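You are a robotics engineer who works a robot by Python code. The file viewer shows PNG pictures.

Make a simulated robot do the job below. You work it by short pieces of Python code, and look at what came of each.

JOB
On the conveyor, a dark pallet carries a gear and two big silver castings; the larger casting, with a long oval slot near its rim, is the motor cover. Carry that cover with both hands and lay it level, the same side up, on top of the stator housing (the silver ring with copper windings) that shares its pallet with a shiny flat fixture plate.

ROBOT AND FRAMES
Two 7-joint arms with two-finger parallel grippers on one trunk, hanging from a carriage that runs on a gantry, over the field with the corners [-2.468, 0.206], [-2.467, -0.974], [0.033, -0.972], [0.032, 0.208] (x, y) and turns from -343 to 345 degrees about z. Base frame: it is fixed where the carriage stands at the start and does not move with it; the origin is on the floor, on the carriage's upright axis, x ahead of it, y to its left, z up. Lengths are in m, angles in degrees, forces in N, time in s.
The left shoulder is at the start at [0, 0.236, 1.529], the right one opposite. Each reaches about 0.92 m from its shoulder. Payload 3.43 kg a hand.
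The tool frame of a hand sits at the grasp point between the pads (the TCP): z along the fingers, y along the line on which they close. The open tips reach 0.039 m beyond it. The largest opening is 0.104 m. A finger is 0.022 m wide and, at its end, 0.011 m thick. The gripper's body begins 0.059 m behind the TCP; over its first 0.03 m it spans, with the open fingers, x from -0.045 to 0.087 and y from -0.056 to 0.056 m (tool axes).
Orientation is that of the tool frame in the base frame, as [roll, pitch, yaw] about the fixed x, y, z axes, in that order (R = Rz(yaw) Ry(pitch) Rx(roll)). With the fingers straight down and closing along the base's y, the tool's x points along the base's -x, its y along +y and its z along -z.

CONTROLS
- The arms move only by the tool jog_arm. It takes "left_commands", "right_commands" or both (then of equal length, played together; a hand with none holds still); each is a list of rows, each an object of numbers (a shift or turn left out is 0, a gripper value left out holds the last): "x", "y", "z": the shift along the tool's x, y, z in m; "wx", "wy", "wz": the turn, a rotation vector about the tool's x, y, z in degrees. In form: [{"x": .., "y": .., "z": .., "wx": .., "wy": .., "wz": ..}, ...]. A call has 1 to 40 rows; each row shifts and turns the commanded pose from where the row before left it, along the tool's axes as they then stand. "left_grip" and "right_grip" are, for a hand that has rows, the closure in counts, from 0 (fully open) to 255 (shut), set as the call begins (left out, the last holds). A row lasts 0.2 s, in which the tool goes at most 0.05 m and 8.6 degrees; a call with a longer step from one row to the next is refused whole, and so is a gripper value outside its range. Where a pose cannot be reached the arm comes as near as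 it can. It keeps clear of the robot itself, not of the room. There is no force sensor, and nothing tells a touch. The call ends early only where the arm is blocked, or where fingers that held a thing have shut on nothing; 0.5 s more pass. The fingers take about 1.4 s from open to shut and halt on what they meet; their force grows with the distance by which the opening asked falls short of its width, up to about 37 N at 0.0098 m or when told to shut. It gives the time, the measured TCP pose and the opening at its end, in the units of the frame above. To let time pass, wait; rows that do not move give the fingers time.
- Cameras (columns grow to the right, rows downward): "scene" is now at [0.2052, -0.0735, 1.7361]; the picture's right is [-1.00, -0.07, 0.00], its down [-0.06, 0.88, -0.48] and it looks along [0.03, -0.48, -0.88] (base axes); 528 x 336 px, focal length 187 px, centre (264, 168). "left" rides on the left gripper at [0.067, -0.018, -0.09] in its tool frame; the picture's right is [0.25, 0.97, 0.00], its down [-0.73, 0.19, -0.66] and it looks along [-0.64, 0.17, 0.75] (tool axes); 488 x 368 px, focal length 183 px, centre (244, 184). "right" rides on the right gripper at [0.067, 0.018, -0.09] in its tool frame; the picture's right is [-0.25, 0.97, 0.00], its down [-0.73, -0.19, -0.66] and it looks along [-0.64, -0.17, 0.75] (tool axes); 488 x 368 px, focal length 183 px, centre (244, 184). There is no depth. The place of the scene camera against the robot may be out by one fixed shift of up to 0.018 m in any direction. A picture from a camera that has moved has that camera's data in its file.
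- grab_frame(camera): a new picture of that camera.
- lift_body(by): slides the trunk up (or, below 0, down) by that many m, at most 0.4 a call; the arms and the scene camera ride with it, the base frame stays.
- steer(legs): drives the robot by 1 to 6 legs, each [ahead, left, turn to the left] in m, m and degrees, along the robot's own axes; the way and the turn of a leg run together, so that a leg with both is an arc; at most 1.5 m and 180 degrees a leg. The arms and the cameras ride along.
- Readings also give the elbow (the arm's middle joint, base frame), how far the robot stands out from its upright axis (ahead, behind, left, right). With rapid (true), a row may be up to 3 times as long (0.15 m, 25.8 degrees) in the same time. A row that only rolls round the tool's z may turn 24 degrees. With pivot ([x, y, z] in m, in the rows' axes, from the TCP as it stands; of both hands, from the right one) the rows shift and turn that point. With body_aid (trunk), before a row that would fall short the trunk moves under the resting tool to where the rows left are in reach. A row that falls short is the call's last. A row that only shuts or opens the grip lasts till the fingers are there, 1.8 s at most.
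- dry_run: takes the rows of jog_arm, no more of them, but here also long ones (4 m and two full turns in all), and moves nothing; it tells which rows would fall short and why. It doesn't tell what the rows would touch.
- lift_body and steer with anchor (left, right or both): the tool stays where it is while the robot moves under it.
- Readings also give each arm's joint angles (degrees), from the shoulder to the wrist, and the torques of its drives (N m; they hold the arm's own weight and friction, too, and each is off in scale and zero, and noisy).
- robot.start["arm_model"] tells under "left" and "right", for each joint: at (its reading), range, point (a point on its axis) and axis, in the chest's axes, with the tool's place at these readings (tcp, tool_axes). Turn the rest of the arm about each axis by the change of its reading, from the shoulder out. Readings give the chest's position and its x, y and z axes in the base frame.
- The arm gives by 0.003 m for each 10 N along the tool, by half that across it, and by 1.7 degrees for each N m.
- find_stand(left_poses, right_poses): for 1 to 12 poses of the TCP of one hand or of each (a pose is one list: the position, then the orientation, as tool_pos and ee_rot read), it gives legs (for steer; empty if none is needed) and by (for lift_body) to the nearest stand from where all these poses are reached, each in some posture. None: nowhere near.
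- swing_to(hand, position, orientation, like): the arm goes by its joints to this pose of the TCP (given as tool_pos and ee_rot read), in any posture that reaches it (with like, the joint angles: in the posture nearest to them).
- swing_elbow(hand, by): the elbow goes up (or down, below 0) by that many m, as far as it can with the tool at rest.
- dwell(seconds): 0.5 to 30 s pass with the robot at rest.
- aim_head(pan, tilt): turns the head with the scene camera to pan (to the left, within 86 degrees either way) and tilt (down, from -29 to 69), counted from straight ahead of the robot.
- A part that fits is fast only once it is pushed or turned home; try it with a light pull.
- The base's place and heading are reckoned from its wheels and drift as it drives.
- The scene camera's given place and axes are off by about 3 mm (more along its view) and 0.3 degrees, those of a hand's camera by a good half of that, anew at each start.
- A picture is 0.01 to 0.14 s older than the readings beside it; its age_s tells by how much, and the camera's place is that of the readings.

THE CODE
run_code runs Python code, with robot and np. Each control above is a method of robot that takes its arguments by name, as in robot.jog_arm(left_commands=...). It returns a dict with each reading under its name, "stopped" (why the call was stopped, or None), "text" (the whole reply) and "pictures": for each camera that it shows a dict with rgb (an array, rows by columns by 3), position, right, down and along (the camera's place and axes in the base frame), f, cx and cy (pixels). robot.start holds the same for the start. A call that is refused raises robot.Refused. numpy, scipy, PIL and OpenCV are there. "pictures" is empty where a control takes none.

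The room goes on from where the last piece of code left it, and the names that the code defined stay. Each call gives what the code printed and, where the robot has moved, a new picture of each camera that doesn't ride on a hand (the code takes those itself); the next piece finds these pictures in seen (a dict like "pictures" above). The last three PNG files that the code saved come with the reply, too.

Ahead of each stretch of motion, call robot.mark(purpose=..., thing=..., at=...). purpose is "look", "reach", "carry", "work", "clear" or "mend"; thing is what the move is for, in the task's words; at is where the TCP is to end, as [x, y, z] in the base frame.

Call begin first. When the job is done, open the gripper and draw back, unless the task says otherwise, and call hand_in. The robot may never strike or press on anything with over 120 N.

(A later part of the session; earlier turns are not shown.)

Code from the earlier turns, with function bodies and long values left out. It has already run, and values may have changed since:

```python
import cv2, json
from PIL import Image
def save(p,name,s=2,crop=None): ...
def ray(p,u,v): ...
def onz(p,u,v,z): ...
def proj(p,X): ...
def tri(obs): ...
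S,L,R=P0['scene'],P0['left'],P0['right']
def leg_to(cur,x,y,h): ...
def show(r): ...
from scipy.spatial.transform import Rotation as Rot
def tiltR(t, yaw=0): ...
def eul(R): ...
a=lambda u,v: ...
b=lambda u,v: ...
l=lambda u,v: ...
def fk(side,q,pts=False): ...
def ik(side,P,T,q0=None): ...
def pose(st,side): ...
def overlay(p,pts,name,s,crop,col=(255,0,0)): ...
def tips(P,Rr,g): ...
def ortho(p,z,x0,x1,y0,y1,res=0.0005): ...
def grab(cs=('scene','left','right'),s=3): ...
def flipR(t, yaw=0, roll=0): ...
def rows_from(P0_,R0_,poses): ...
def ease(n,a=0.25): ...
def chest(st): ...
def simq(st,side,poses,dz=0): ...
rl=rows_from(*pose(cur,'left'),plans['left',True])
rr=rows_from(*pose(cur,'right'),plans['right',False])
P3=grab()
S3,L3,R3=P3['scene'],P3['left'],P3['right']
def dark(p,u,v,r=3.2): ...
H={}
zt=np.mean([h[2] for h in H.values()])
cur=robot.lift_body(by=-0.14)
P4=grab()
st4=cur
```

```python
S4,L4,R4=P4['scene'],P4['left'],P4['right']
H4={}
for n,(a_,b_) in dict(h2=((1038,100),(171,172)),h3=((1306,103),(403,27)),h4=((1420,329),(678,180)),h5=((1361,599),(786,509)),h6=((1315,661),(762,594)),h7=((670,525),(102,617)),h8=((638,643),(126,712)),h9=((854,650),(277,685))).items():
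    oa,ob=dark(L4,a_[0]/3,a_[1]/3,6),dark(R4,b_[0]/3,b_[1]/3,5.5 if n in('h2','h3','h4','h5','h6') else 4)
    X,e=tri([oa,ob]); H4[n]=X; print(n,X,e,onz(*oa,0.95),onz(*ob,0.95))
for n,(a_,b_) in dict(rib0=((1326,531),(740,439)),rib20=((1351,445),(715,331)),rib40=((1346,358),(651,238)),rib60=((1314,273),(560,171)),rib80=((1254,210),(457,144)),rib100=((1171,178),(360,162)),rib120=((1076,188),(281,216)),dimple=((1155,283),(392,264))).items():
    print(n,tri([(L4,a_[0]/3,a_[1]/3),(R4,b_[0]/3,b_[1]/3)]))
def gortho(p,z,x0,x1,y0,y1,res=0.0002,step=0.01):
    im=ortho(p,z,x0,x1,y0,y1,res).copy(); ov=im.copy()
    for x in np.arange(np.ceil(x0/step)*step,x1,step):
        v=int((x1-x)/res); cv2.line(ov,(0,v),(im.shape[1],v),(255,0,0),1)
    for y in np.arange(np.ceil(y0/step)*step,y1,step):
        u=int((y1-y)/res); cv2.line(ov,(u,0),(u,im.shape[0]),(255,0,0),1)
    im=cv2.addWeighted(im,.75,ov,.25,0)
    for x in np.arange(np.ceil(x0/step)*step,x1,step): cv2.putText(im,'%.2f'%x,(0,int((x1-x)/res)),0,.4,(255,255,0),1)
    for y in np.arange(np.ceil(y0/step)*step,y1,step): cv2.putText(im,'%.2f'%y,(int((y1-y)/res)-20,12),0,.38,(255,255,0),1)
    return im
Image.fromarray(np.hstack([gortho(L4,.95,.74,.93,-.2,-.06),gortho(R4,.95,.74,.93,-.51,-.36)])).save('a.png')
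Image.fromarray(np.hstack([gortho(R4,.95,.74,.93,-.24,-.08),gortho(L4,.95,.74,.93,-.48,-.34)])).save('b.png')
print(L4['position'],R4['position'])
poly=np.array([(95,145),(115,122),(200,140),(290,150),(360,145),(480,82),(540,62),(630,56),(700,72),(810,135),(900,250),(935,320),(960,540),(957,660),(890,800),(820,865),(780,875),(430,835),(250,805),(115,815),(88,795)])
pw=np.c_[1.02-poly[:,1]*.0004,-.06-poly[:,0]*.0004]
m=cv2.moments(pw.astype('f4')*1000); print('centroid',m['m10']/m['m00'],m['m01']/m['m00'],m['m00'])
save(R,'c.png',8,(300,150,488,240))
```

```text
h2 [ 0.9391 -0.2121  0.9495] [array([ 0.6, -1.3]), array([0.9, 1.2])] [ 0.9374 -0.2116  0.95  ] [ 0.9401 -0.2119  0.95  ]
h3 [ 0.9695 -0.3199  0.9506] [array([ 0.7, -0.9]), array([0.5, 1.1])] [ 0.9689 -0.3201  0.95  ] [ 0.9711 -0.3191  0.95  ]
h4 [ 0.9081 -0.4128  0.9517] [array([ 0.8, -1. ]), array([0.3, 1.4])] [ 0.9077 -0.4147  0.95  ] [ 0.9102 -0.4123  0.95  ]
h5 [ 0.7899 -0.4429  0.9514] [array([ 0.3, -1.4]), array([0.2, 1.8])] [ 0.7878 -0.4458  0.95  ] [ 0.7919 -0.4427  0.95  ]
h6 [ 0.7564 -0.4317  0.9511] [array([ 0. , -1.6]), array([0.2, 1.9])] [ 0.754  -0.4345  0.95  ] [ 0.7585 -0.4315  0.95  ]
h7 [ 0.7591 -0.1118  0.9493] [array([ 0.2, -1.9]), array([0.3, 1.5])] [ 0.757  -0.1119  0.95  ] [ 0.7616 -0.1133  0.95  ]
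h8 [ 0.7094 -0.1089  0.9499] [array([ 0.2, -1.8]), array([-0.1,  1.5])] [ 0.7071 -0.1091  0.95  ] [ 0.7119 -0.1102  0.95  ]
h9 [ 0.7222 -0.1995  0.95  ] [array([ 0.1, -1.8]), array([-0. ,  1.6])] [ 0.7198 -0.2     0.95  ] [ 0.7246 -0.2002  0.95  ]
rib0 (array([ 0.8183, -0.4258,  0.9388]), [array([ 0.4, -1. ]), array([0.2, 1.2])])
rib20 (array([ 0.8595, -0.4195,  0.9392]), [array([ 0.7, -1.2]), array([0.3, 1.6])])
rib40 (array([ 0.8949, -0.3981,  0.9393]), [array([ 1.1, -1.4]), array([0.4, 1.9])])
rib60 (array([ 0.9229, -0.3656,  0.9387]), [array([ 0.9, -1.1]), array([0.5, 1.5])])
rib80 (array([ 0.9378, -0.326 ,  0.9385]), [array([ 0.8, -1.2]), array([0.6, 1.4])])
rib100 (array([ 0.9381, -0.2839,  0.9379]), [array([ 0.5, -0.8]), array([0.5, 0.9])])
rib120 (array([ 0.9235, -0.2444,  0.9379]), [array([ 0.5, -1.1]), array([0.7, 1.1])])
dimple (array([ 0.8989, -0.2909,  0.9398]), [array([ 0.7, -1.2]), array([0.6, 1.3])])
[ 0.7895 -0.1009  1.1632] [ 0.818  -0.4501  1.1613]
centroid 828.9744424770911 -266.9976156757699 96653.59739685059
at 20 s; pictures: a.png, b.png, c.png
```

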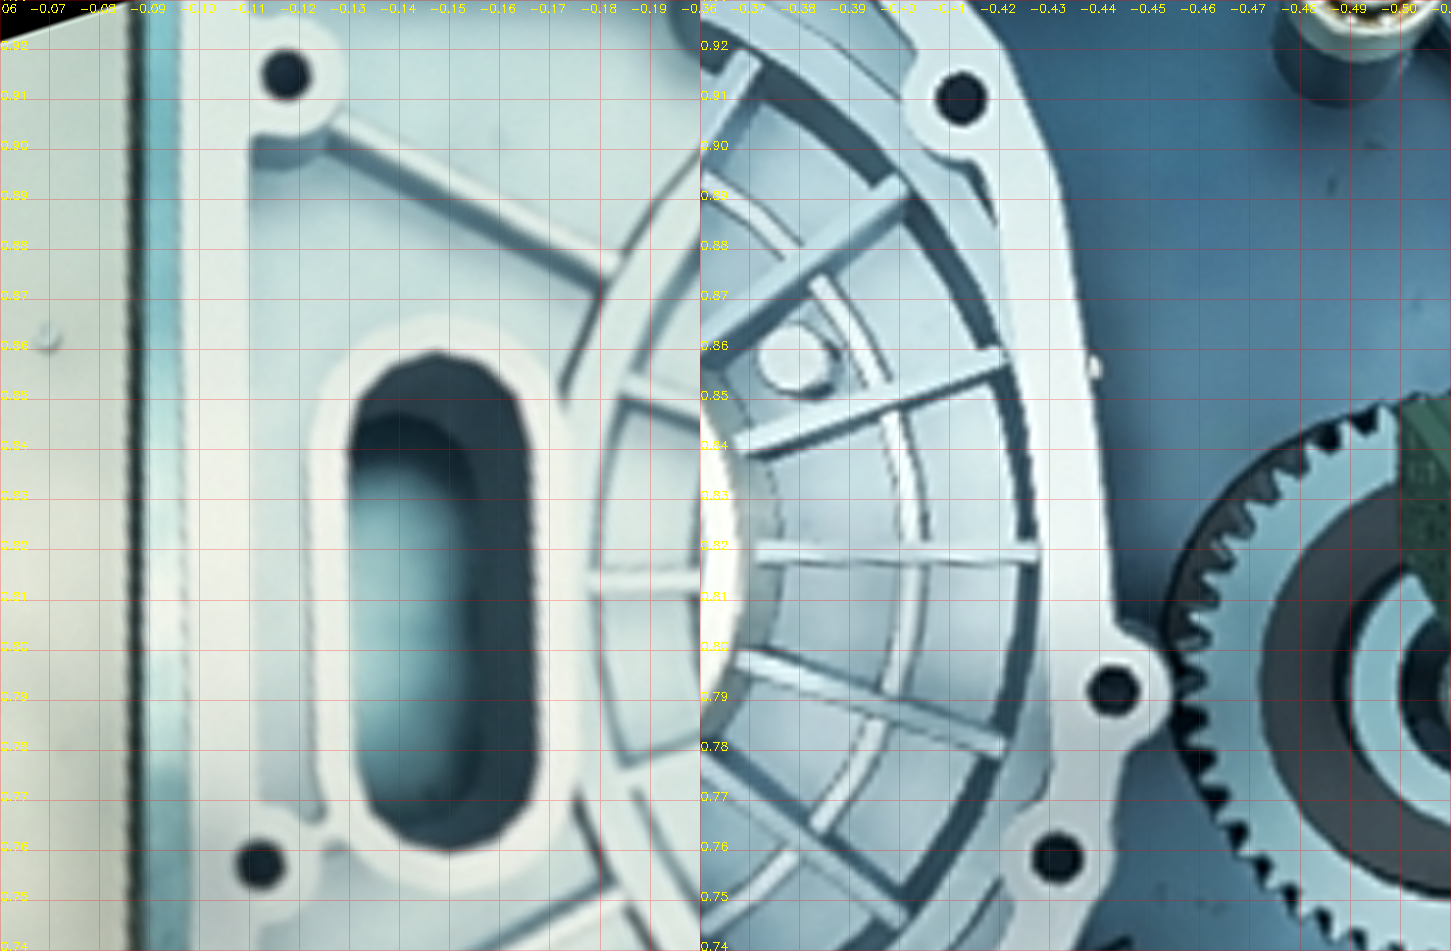

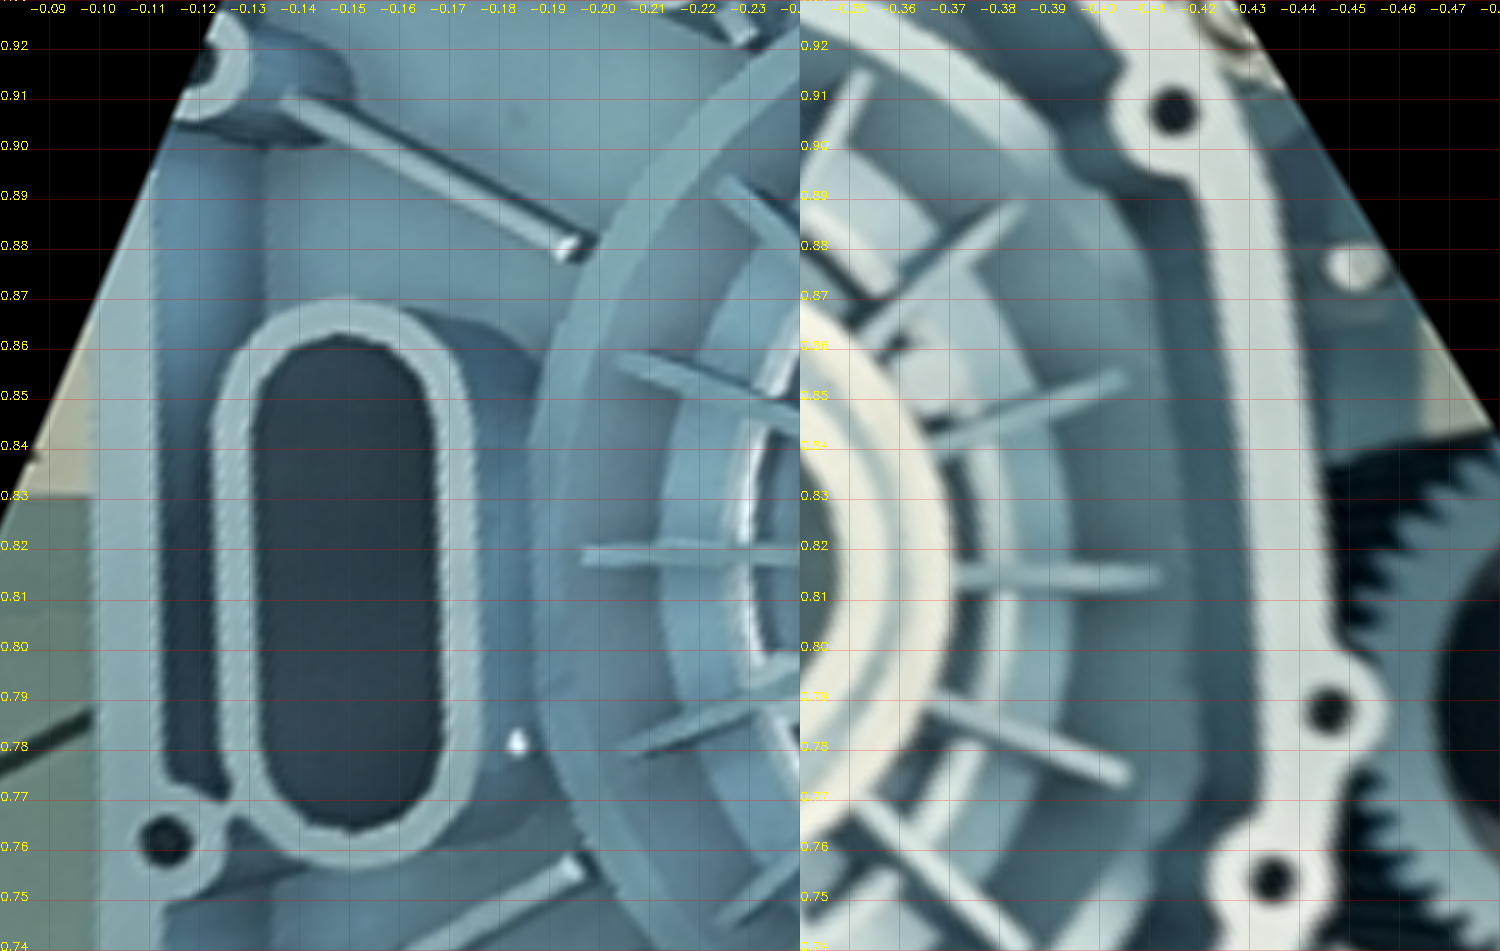

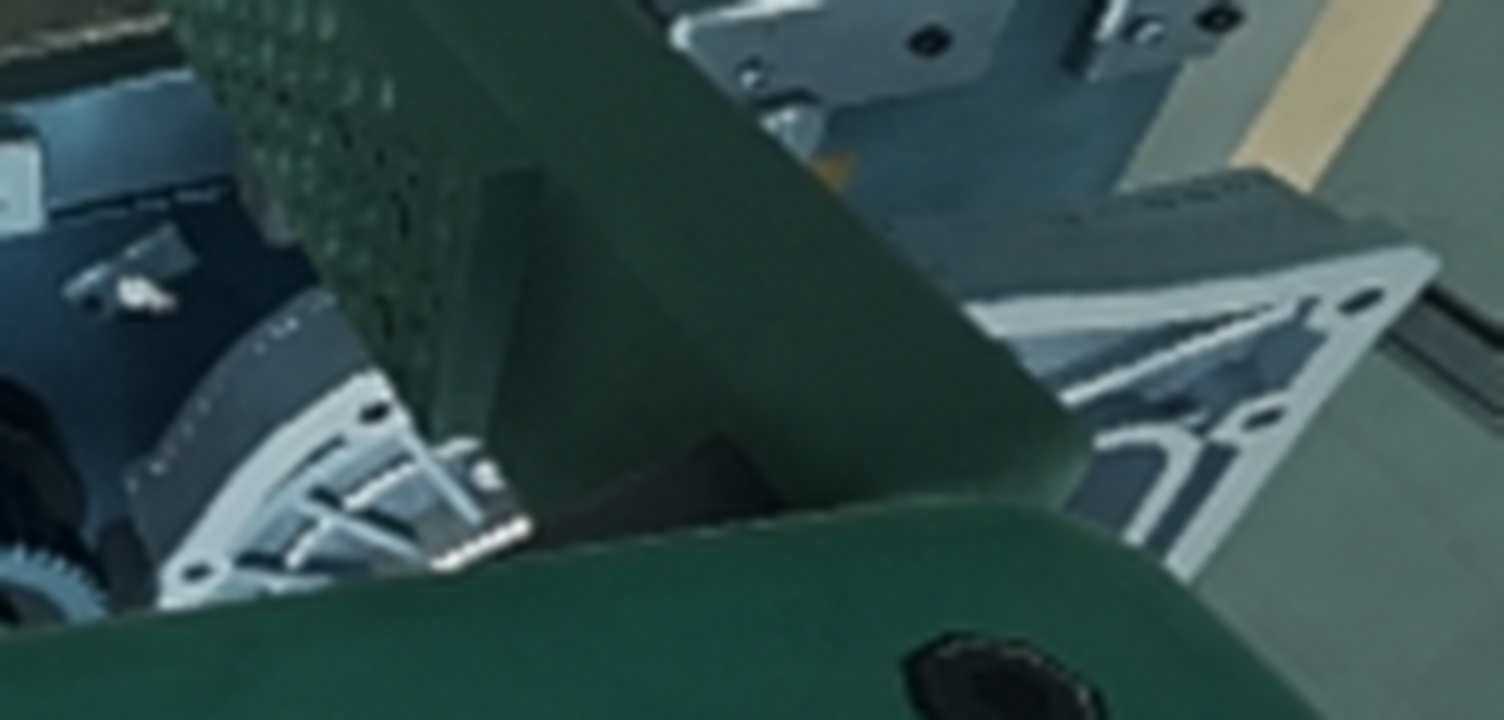

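```python
G={'left':(np.array([0.803,-0.1141,0.961]),flipR(30,1)),'right':(np.array([0.8205,-0.4348,0.9673]),flipR(30,7.5))}
for s in G:
    print(s,np.round(simq(cur,s,[pose(cur,s),(G[s][0]+[0,0,.04],G[s][1]),G[s]],dz=-0.13),1))
def line(P,Rr,P1_,R1_,n,a=.3):
    w=(Rr.inv()*R1_).as_rotvec()
    return [(P+(P1_-P)*s,Rr*Rot.from_rotvec(w*s)) for s in ease(n,a)]
def both(tg,n,dry=False,frm=None,**kw):
    cmd={}
    for s in tg:
        p0=frm[s] if frm else pose(cur,s)
        cmd[s+'_commands']=rows_from(*p0,line(*p0,*tg[s],n))
    if dry: return robot.dry_run(**cmd)['text']
    return robot.jog_arm(**cmd,**kw)
robot.mark(purpose='reach',thing='motor cover',at=[0.803,-0.114,1.0])
cur=robot.lift_body(by=-0.13,anchor='both'); show(cur)
pre={s:(G[s][0]+[0,0,.04],G[s][1]) for s in G}
t1=both(pre,7,True); t2=both(G,7,True); print(t1,t2)
if 'every row is in reach' in t1 and 'every row is in reach' in t2:
    cur=both(pre,8,left_grip=128,right_grip=188); show(cur)
    P5=grab(('left','right'))
```

```text
left [[ -9.9  49.4  33.2  22.8 149.4  90.3 -18.5   0.    0. ]
 [ -9.4  62.3  15.2  17.7 153.4  77.5 -12.4   0.    0. ]
 [ -9.4  63.8   9.5  17.2 155.2  71.6 -10.    0.    0. ]]
right [[ -2.3  58.1   7.6  43.9 153.1  95.3 -32.5   0.    0. ]
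 [ -2.2  65.2   0.4  34.6 157.9  83.4 -27.7   0.    0. ]
 [ -2.2  65.6  -2.5  32.1 160.2  77.  -25.6   0.    0. ]]
clock: 22.7
left_tool_pos: [0.7757, -0.1184, 1.0512]
left_ee_rot: [179.7, -29.9, 0.2]
left_finger_gap: 0.1041
left_joint angles: [-9.8, 49.1, 31.3, 25.1, 149.3, 90.4, -18.6]
left_joint torques: [-0.7, 17.96, 13.31, 10.13, -0.05, -0.37, 0.01]
left_elbow: [0.2999, -0.0649, 1.175]
right_tool_pos: [0.8015, -0.4349, 1.0512]
right_ee_rot: [179.9, -30.1, 8.0]
right_finger_gap: 0.1039
right_joint angles: [-2.3, 59.8, 2.5, 47.4, 153.2, 95.3, -32.5]
right_joint torques: [-0.62, 23.6, 18.29, 9.08, 0.01, -0.37, 0.24]
right_elbow: [0.3307, -0.4728, 1.1453]
trunk travel left (down, up): [-0.277, 0.363]
robot x, y, heading: [0.0223, -0.2593, 1.6]
stands out: [0.809, 0.094, 0.318, 0.31]
chest position: [0.0222, -0.2606, 1.2681]
chest axes: [[0.9995, 0.0313, 0.0001], [-0.0313, 0.9995, 0.0], [-0.0001, 0.0, 1.0]]
head pan, tilt: [0.0, 59.9]
every row is in reach every row is in reach
clock: 24.8
left_tool_pos: [0.8041, -0.1146, 0.9998]
left_ee_rot: [180.0, -30.2, 1.1]
left_finger_gap: 0.0517
left_joint angles: [-9.4, 62.1, 14.3, 18.5, 153.5, 76.8, -12.0]
left_joint torques: [-0.46, 19.43, 13.35, 9.68, -0.08, -0.36, -0.05]
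left_elbow: [0.3196, -0.0685, 1.1888]
right_tool_pos: [0.8199, -0.4353, 1.0048]
right_ee_rot: [179.9, -30.1, 7.4]
right_finger_gap: 0.0278
right_joint angles: [-2.2, 66.1, -3.3, 37.3, 157.9, 83.1, -27.5]
right_joint torques: [-0.88, 25.01, 18.73, 9.11, 0.0, -0.46, 0.24]
right_elbow: [0.3398, -0.4728, 1.1664]
left joints allow a turn about the tool's z of: [160.0, -180.0]
right joints allow a turn about the tool's z of: [200.0, -140.0]
trunk travel left (down, up): [-0.281, 0.359]
robot x, y, heading: [0.0223, -0.2593, 1.6]
stands out: [0.827, 0.094, 0.317, 0.309]
chest position: [0.0221, -0.2606, 1.2682]
chest axes: [[0.9995, 0.0313, 0.0], [-0.0313, 0.9995, 0.0], [0.0, 0.0, 1.0]]
head pan, tilt: [0.0, 59.9]
at 25 s; pictures: scene, left.png, right.png
```

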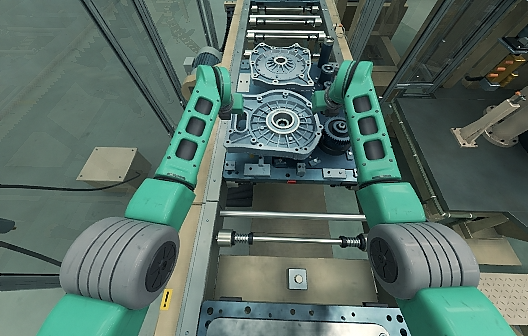

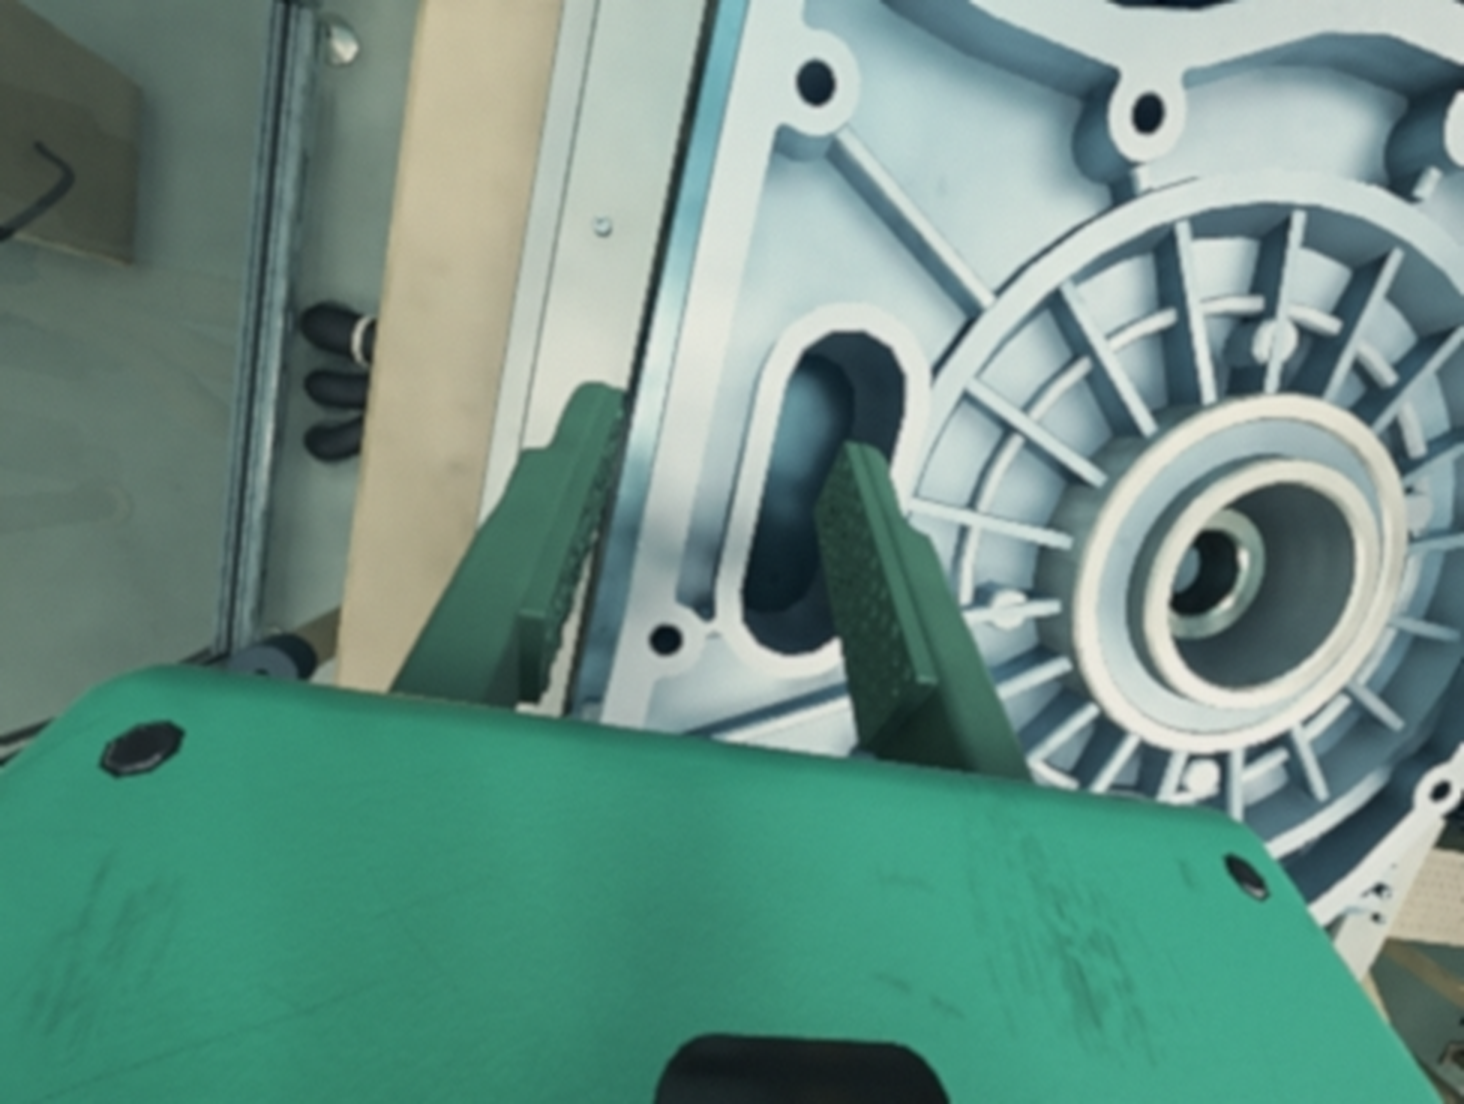

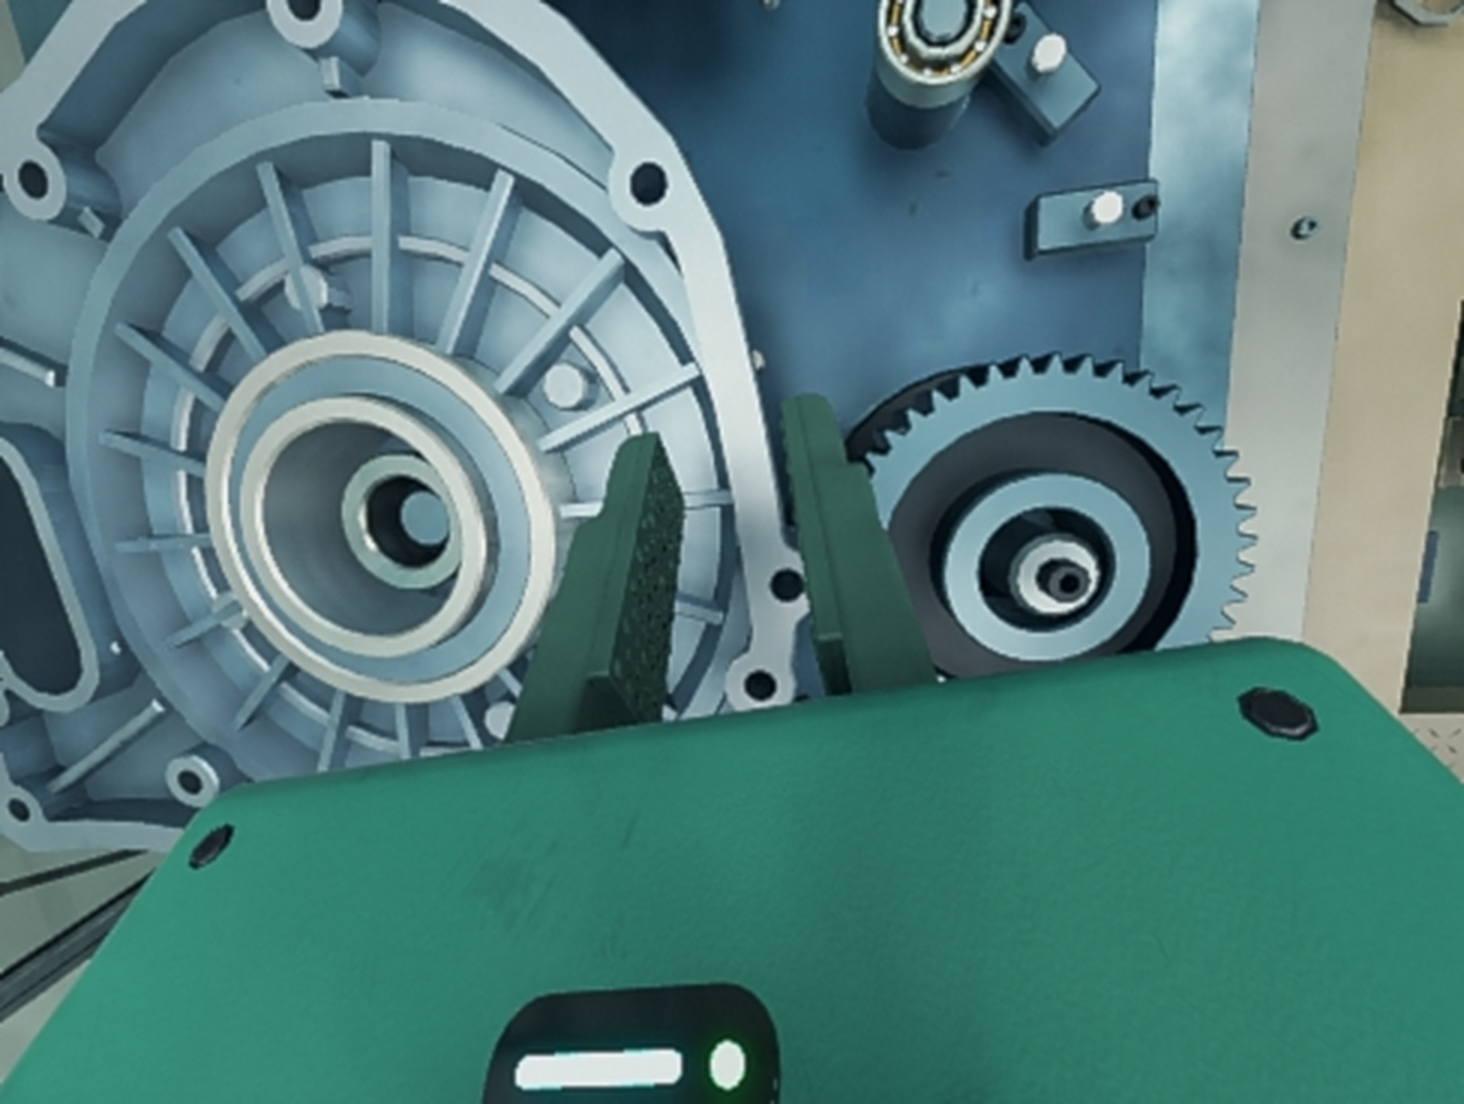

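```python
ims=[]
for s,yr in (('left',(-.19,-.06)),('right',(-.5,-.37))):
    p=P5[s]; g=cur[s+'_finger_gap']
    ims.append(overlay(p,tips(*pose(cur,s),g),None,6,(180,100,320,240)))
Image.fromarray(np.hstack(ims)).save('a.png')
ims=[]
for s,z,yr in (('left',.95,(-.18,-.07)),('right',.939,(-.49,-.38)),('right',.95,(-.49,-.38))):
    p=P5[s]; g=cur[s+'_finger_gap']; im=gortho(p,z,.76,.89,*yr)
    ax=G[s][1].apply([0,0,1])
    for X in tips(*G[s],g):
        X=X+ax*min(0,(z-X[2])/ax[2]); cv2.circle(im,(int((yr[1]-X[1])/.0002),int((.89-X[0])/.0002)),4,(255,0,255),-1)
    ims.append(im[:650,:549])
Image.fromarray(np.hstack(ims)).save('b.png')
```

```text
at 25 s; pictures: a.png, b.png
```

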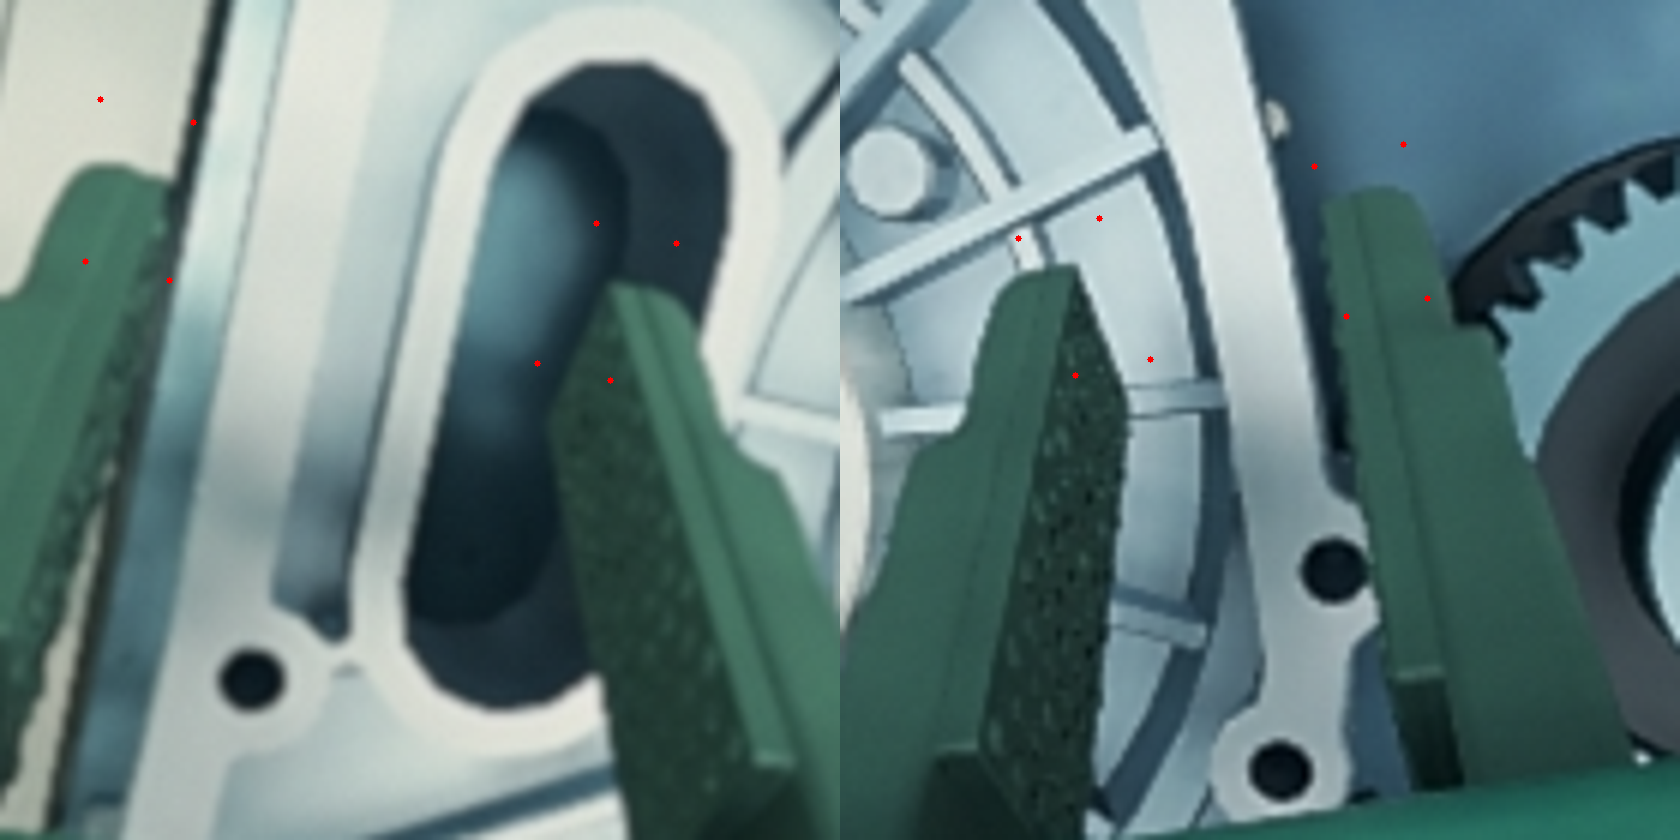

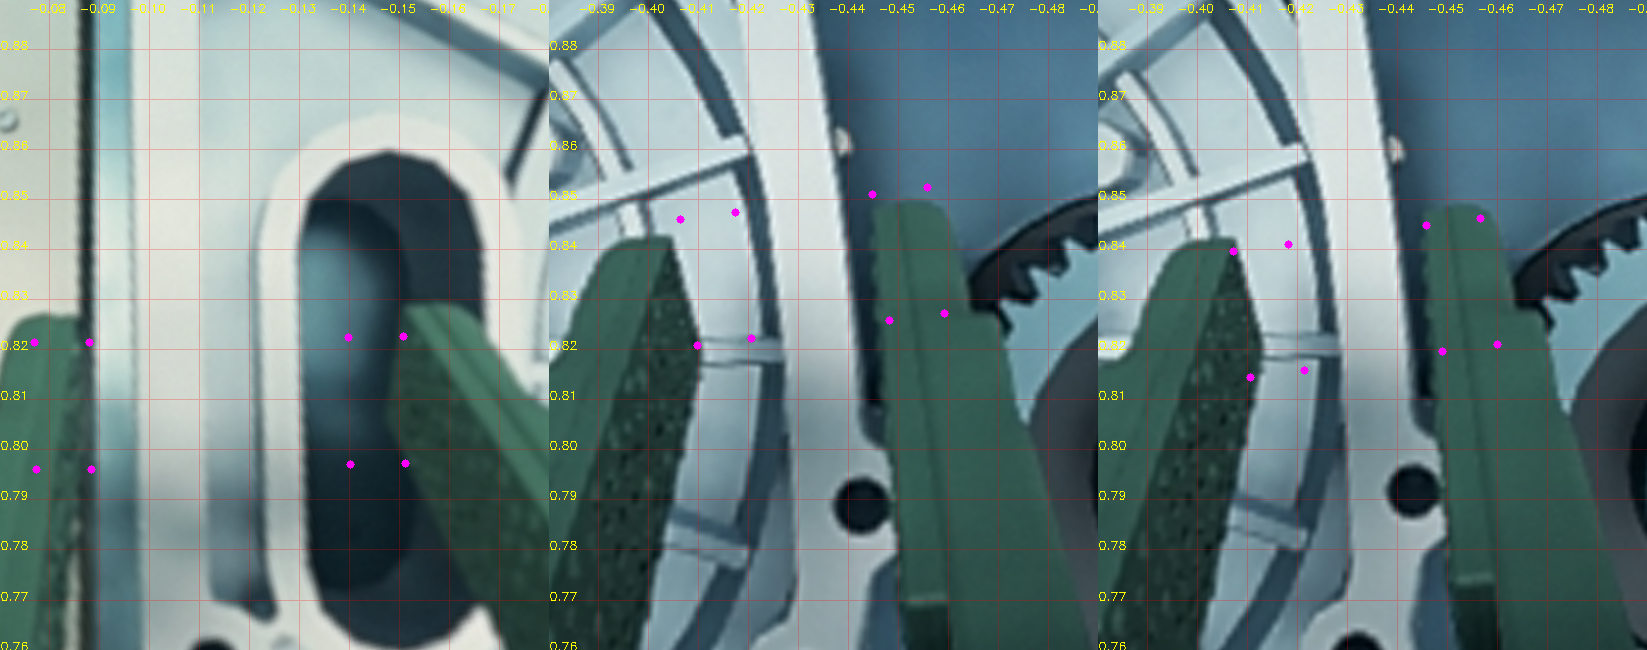

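```python
def intool(p,st,s,u,v,y):
    P,Rr=pose(st,s); o,d=ray(p,u,v); o=Rr.inv().apply(o-P); d=Rr.inv().apply(d)
    return o+d*(y-o[1])/d[1],o+d*(0.011-o[0])/d[0],o+d*(-0.011-o[0])/d[0],o+d*(0.039-o[2])/d[2]
print('L open front',intool(L4,st4,'left',935/3,450/3,.052),'\n',intool(L4,st4,'left',516/3,347/3,-.052))
print('L open back',intool(L4,st4,'left',901/3,510/3,.052),'\n',intool(L4,st4,'left',516/3,425/3,-.052))
print('L half front',intool(P5['left'],cur,'left',180+610/6,100+283/6,.026),'\n',intool(P5['left'],cur,'left',180+168/6,100+180/6,-.026))
print('L half back',intool(P5['left'],cur,'left',180+548/6,100+420/6,.026))
print('R open front',intool(R4,st4,'right',529/3,438/3,-.052),'\n',intool(R4,st4,'right',938/3,338/3,.052))
print('R open back',intool(R4,st4,'right',562/3,498/3,-.052),'\n',intool(R4,st4,'right',940/3,415/3,.052))
print('R now front',intool(P5['right'],cur,'right',180+235/6,100+265/6,-.014),'\n',intool(P5['right'],cur,'right',180+482/6,100+200/6,.014))
print('R now back',intool(P5['right'],cur,'right',180+288/6,100+398/6,-.014))
Image.fromarray(np.vstack([overlay(L4,tips(*pose(st4,'left'),.104),None,6,(110,90,380,190)),overlay(R4,tips(*pose(st4,'right'),.104),None,6,(110,90,380,190))])).save('a.png')
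```

```text
L open front (array([0.0107, 0.052 , 0.0336]), array([0.011 , 0.0516, 0.033 ]), array([-0.011 ,  0.0782,  0.0807]), array([0.0082, 0.055 , 0.039 ])) 
 (array([ 0.0112, -0.052 ,  0.0329]), array([ 0.011 , -0.0521,  0.0333]), array([-0.011 , -0.0659,  0.0812]), array([ 0.0084, -0.0538,  0.039 ]))
L open back (array([-0.0089,  0.052 ,  0.0334]), array([0.011 , 0.0341, 0.0013]), array([-0.011 ,  0.0539,  0.0368]), array([-0.0124,  0.0551,  0.039 ])) 
 (array([-0.0088, -0.052 ,  0.0331]), array([ 0.011 , -0.0429,  0.0012]), array([-0.011 , -0.053 ,  0.0366]), array([-0.0125, -0.0537,  0.039 ]))
L half front (array([0.0098, 0.026 , 0.0261]), array([0.011 , 0.0251, 0.0237]), array([-0.011 ,  0.0417,  0.0685]), array([0.0035, 0.0308, 0.039 ])) 
 (array([ 0.014 , -0.026 ,  0.0169]), array([ 0.011 , -0.0265,  0.0228]), array([-0.011 , -0.0303,  0.0672]), array([ 0.003 , -0.0279,  0.039 ]))
L half back (array([-0.0113,  0.026 ,  0.0262]), array([ 0.011 ,  0.0138, -0.0069]), array([-0.011 ,  0.0258,  0.0258]), array([-0.0199,  0.0307,  0.039 ]))
R open front (array([ 0.0114, -0.052 ,  0.0404]), array([ 0.011 , -0.0525,  0.0413]), array([-0.011 , -0.0797,  0.0915]), array([ 0.012 , -0.0512,  0.039 ])) 
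 (array([0.0121, 0.052 , 0.0382]), array([0.011 , 0.0527, 0.0407]), array([-0.011 ,  0.0662,  0.0906]), array([0.0117, 0.0522, 0.039 ]))
R open back (array([-0.0082, -0.052 ,  0.04  ]), array([ 0.011 , -0.0344,  0.0076]), array([-0.011 , -0.0546,  0.0447]), array([-0.0076, -0.0515,  0.039 ])) 
 (array([-0.0072,  0.052 ,  0.0372]), array([0.011 , 0.0437, 0.0068]), array([-0.011 ,  0.0538,  0.0436]), array([-0.0082,  0.0525,  0.039 ]))
R now front (array([ 0.0145, -0.014 ,  0.0209]), array([ 0.011 , -0.016 ,  0.0279]), array([-0.011 , -0.0287,  0.0724]), array([ 0.0055, -0.0192,  0.039 ])) 
 (array([0.0068, 0.014 , 0.0382]), array([0.011 , 0.0142, 0.0295]), array([-0.011 ,  0.013 ,  0.0746]), array([0.0064, 0.014 , 0.039 ]))
R now back (array([-0.0049, -0.014 ,  0.0215]), array([ 0.011 , -0.0072, -0.0024]), array([-0.011 , -0.0166,  0.0306]), array([-0.0166, -0.019 ,  0.039 ]))
at 25 s; pictures: a.png
```

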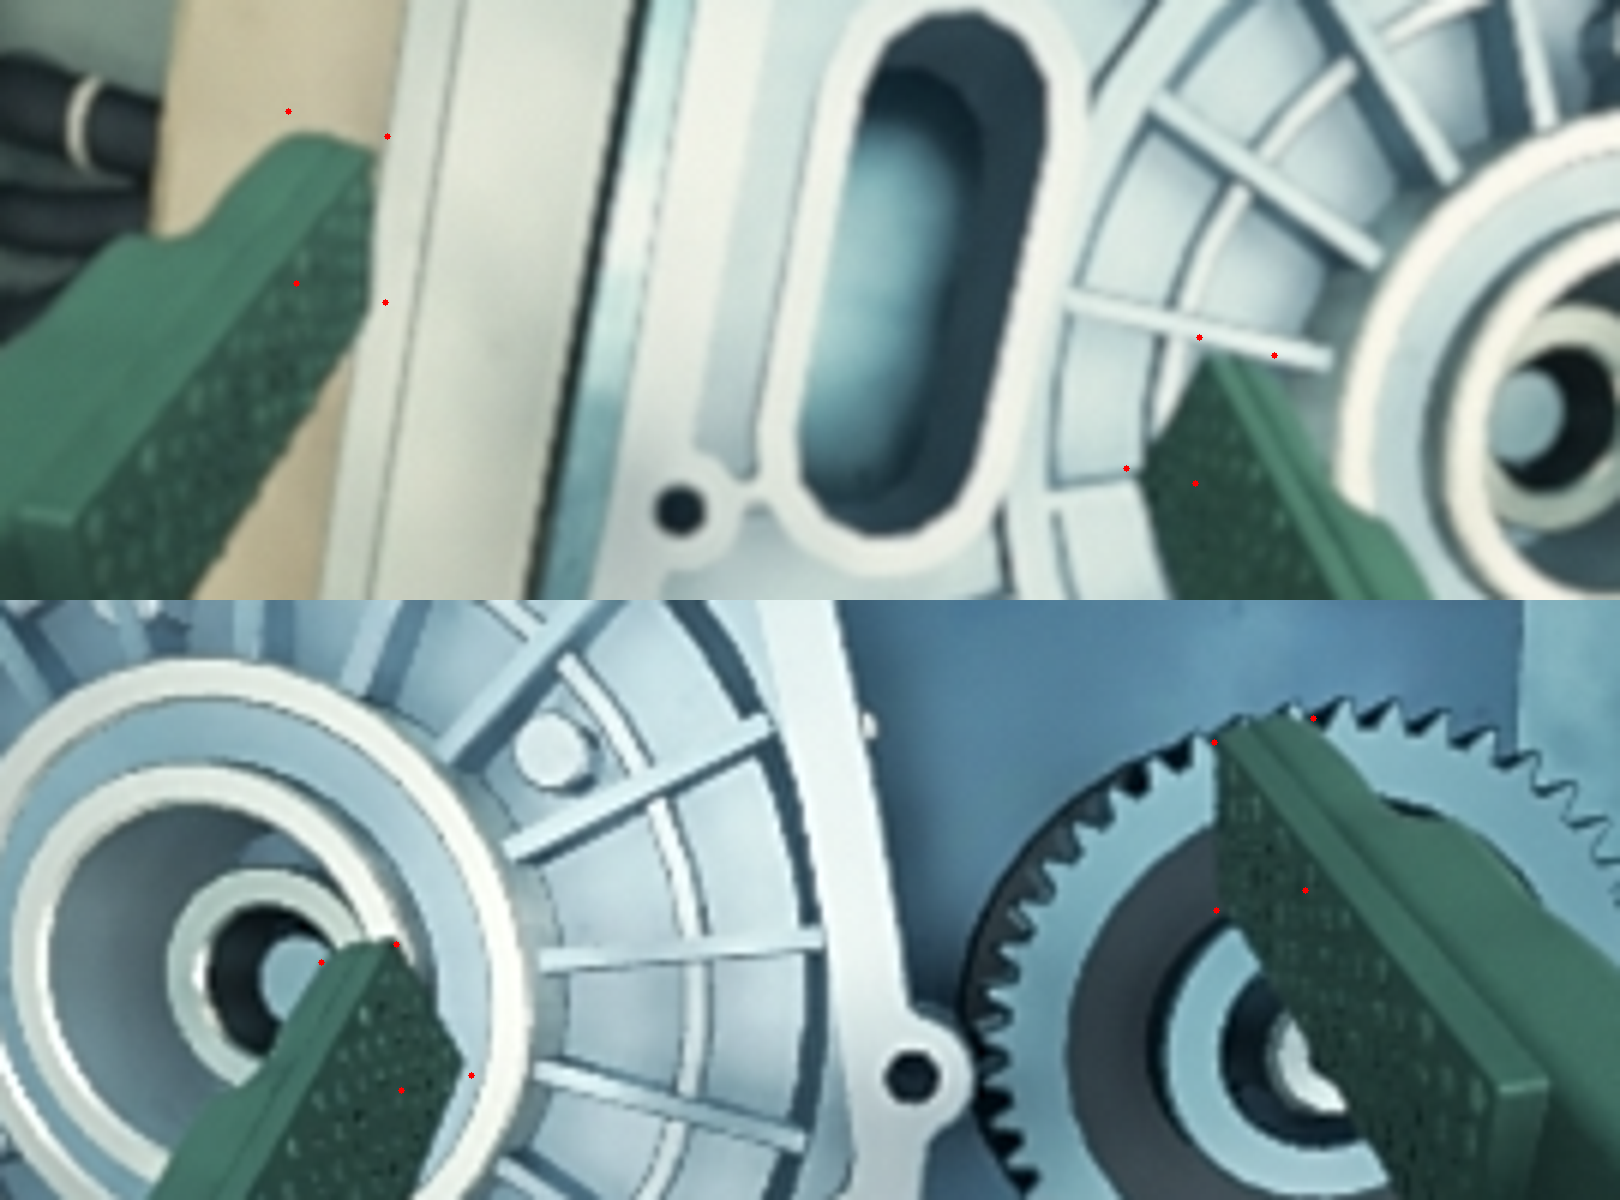

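```python
G={'left':(np.array([0.809,-0.1139,0.9505]),flipR(30,1)),'right':(np.array([0.8265,-0.4346,0.957]),flipR(30,7.5))}
print(both(G,6,True))
def brief(st):
    print('t',st['clock'],st['stopped'],'base',st['robot x, y, heading'],'chest',st['chest position'])
    for s in('left','right'): print(' ',s,st[s+'_tool_pos'],st[s+'_ee_rot'],st[s+'_finger_gap'],st[s+'_joint torques'])
robot.mark(purpose='reach',thing='motor cover',at=[0.809,-0.114,0.9505])
for dz,n in ((0.016,5),(0.0,5)):
    tg={s:(G[s][0]+[0,0,dz],G[s][1]) for s in G}
    cur=both(tg,n); brief(cur)
    err={s:pose(cur,s)[0]-tg[s][0] for s in G}; print(err)
    if cur['stopped'] or max(np.abs(e).max() for e in err.values())>0.0025: break
P6=grab(('left','right'))
```

```text
every row is in reach
t 26.6 None base [0.0223, -0.2593, 1.6] chest [0.0221, -0.2606, 1.2682]
  left [0.8087, -0.1124, 0.9666] [180.0, -30.2, 1.1] 0.0517 [-0.6, 18.76, 13.19, 9.73, -0.22, -0.28, -0.02]
  right [0.826, -0.4345, 0.9728] [-180.0, -29.5, 7.4] 0.0278 [-1.06, 26.04, 18.88, 9.14, -0.06, -0.34, 0.34]
{'left': array([-0.0003,  0.0015,  0.0001]), 'right': array([-0.0005,  0.0001, -0.0002])}
t 28.1 None base [0.0223, -0.2593, 1.6] chest [0.0222, -0.2612, 1.2672]
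  left [0.8095, -0.1159, 0.9527] [-180.0, -29.6, 0.6] 0.0517 [-0.55, 19.52, 13.15, 9.86, -0.18, -0.31, -0.05]
  right [0.8288, -0.434, 0.9649] [-179.6, -30.5, 7.6] 0.0273 [-0.63, 20.15, 13.66, 5.47, -0.4, -0.36, 0.24]
{'left': array([ 0.0005, -0.002 ,  0.0022]), 'right': array([0.0023, 0.0006, 0.0079])}
at 28 s; pictures: scene, left.png, right.png
```

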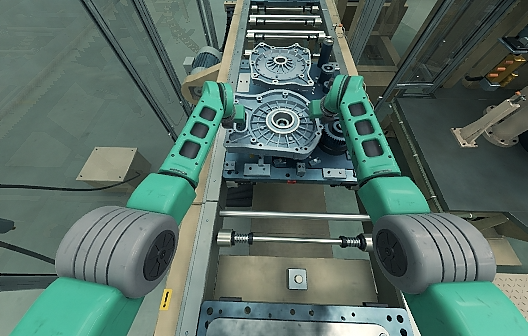

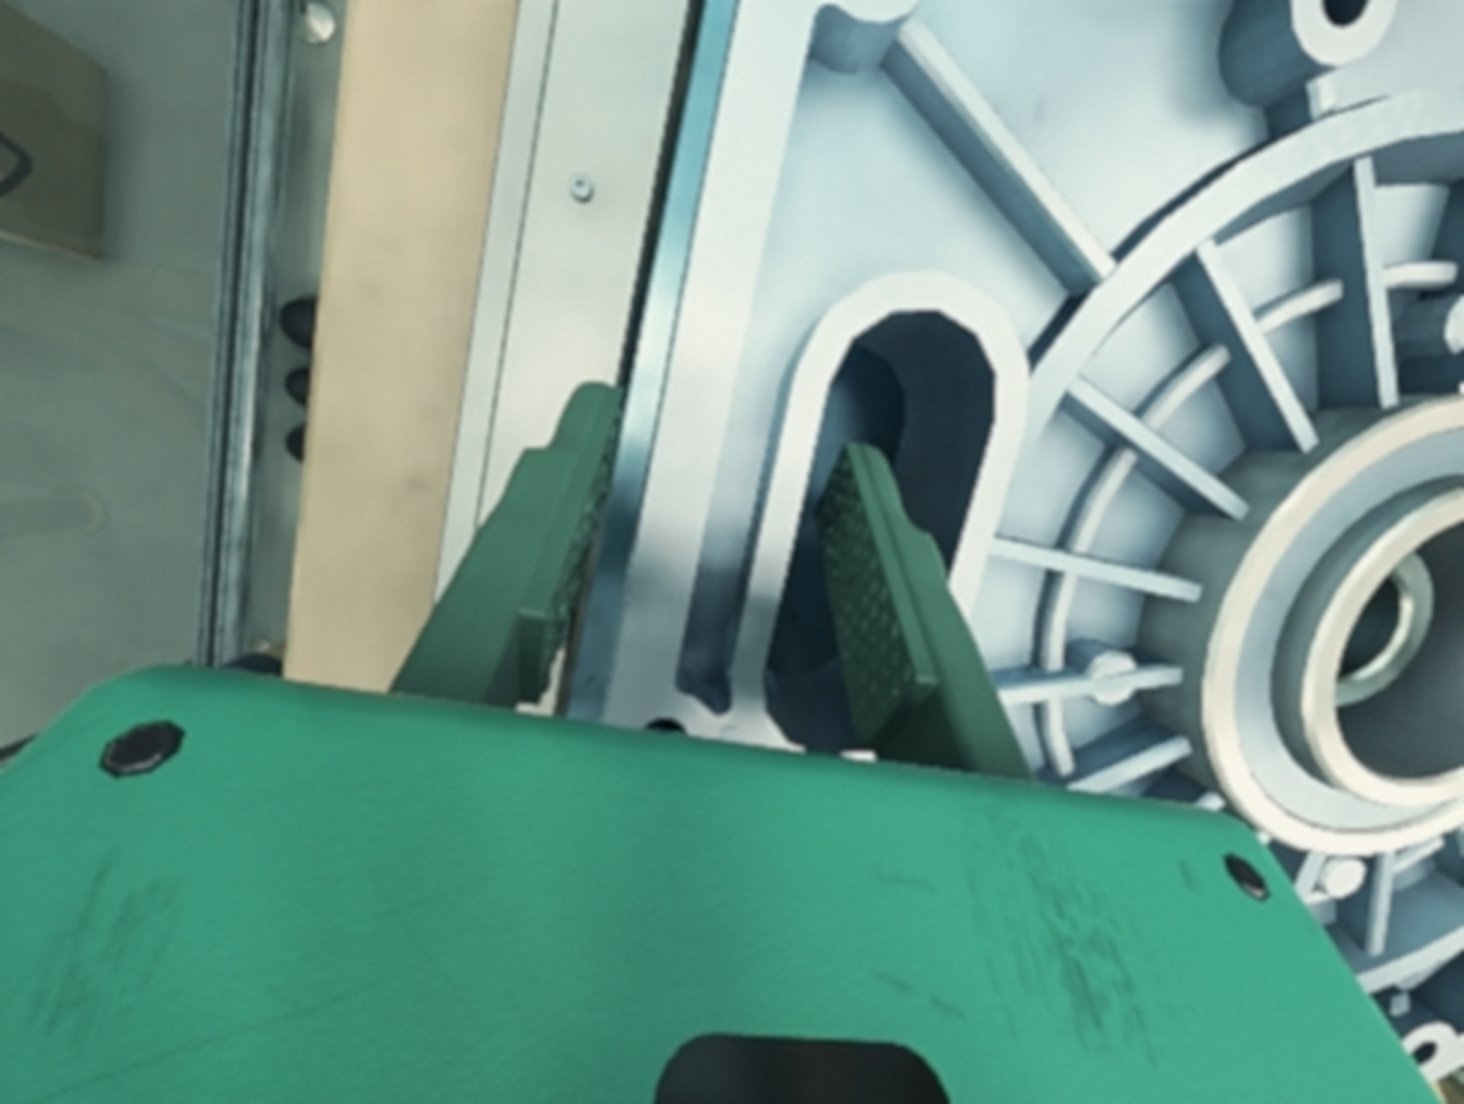

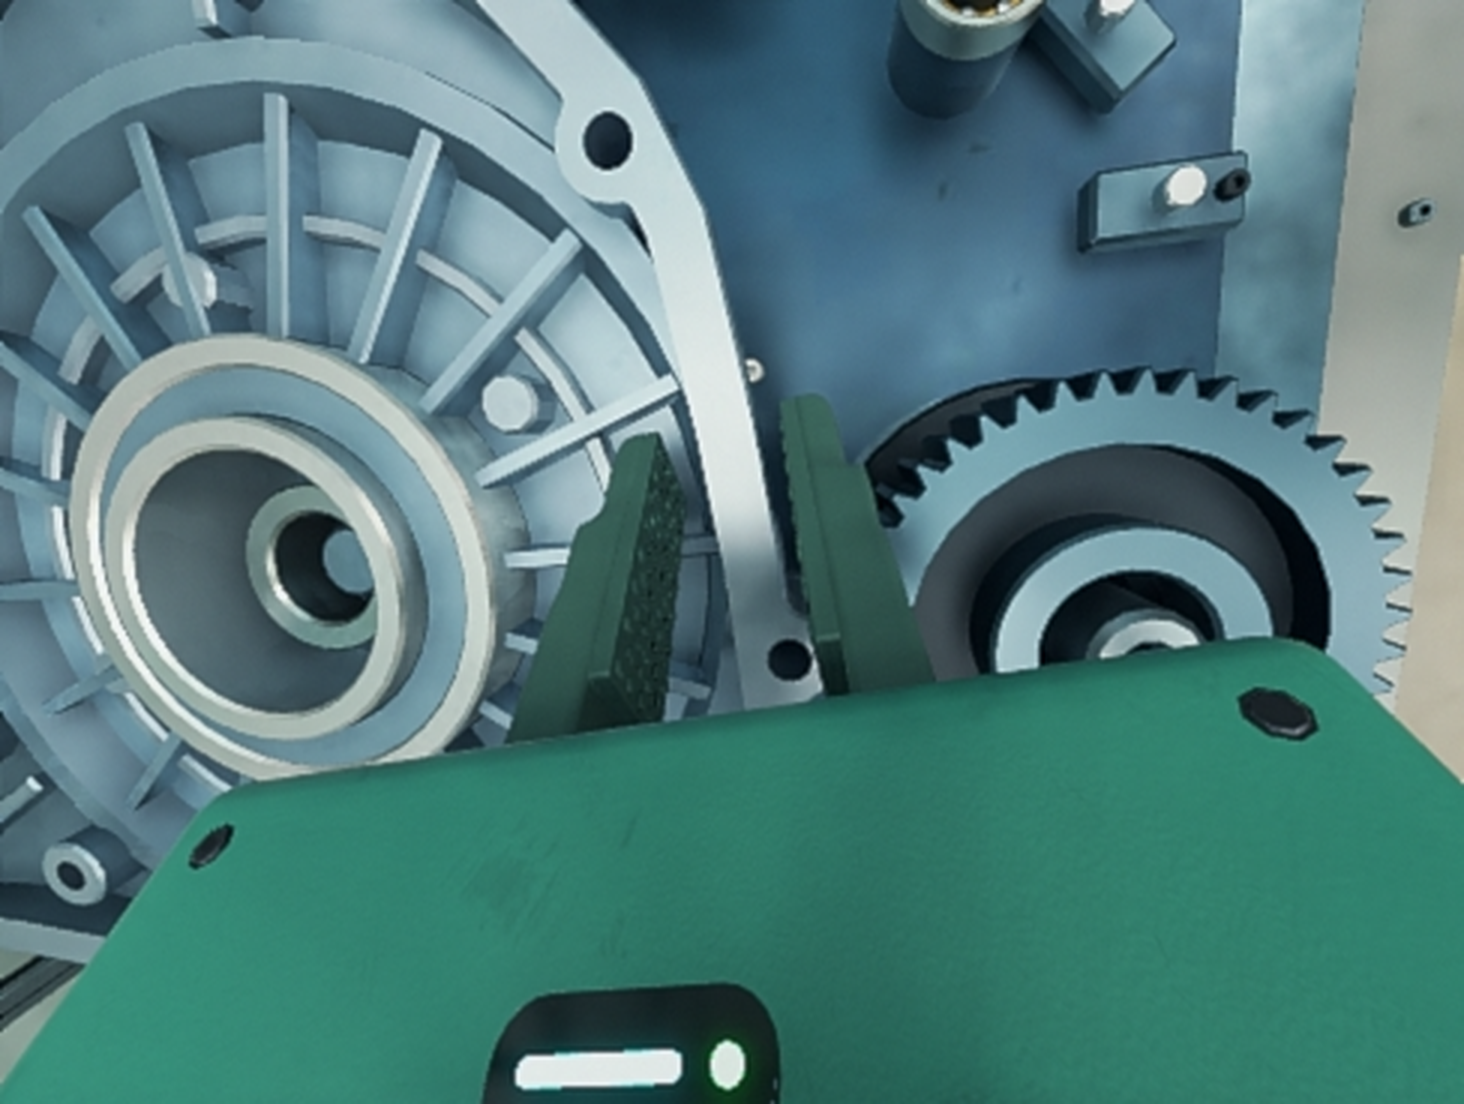

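```python
def shift(d,n,**kw):
    cmd={}
    for s in d:
        P,Rr=pose(cur,s); cmd[s+'_commands']=rows_from(P,Rr,line(P,Rr,P+np.array(d[s]),Rr,n))
    return robot.jog_arm(**cmd,**kw)
st6=cur
robot.mark(purpose='reach',thing='motor cover',at=[0.8095,-0.114,0.9527])
cur=shift({'left':[0,0.0015,0],'right':[0,0,0]},5,left_grip=255,right_grip=255); brief(cur)
st7=cur; P7=grab(('left','right'))
```

```text
t 30.2 None base [0.0224, -0.2593, 1.6] chest [0.0228, -0.2608, 1.2662]
  left [0.8093, -0.1132, 0.9525] [-179.7, -29.9, 0.6] 0.0326 [-0.71, 19.29, 12.66, 9.62, -0.04, -0.06, -0.02]
  right [0.8294, -0.4331, 0.9638] [-179.8, -30.6, 7.5] 0.0152 [0.39, 21.9, 15.25, 6.75, -0.42, -0.51, 0.26]
at 30 s; pictures: scene, left.png, right.png
```

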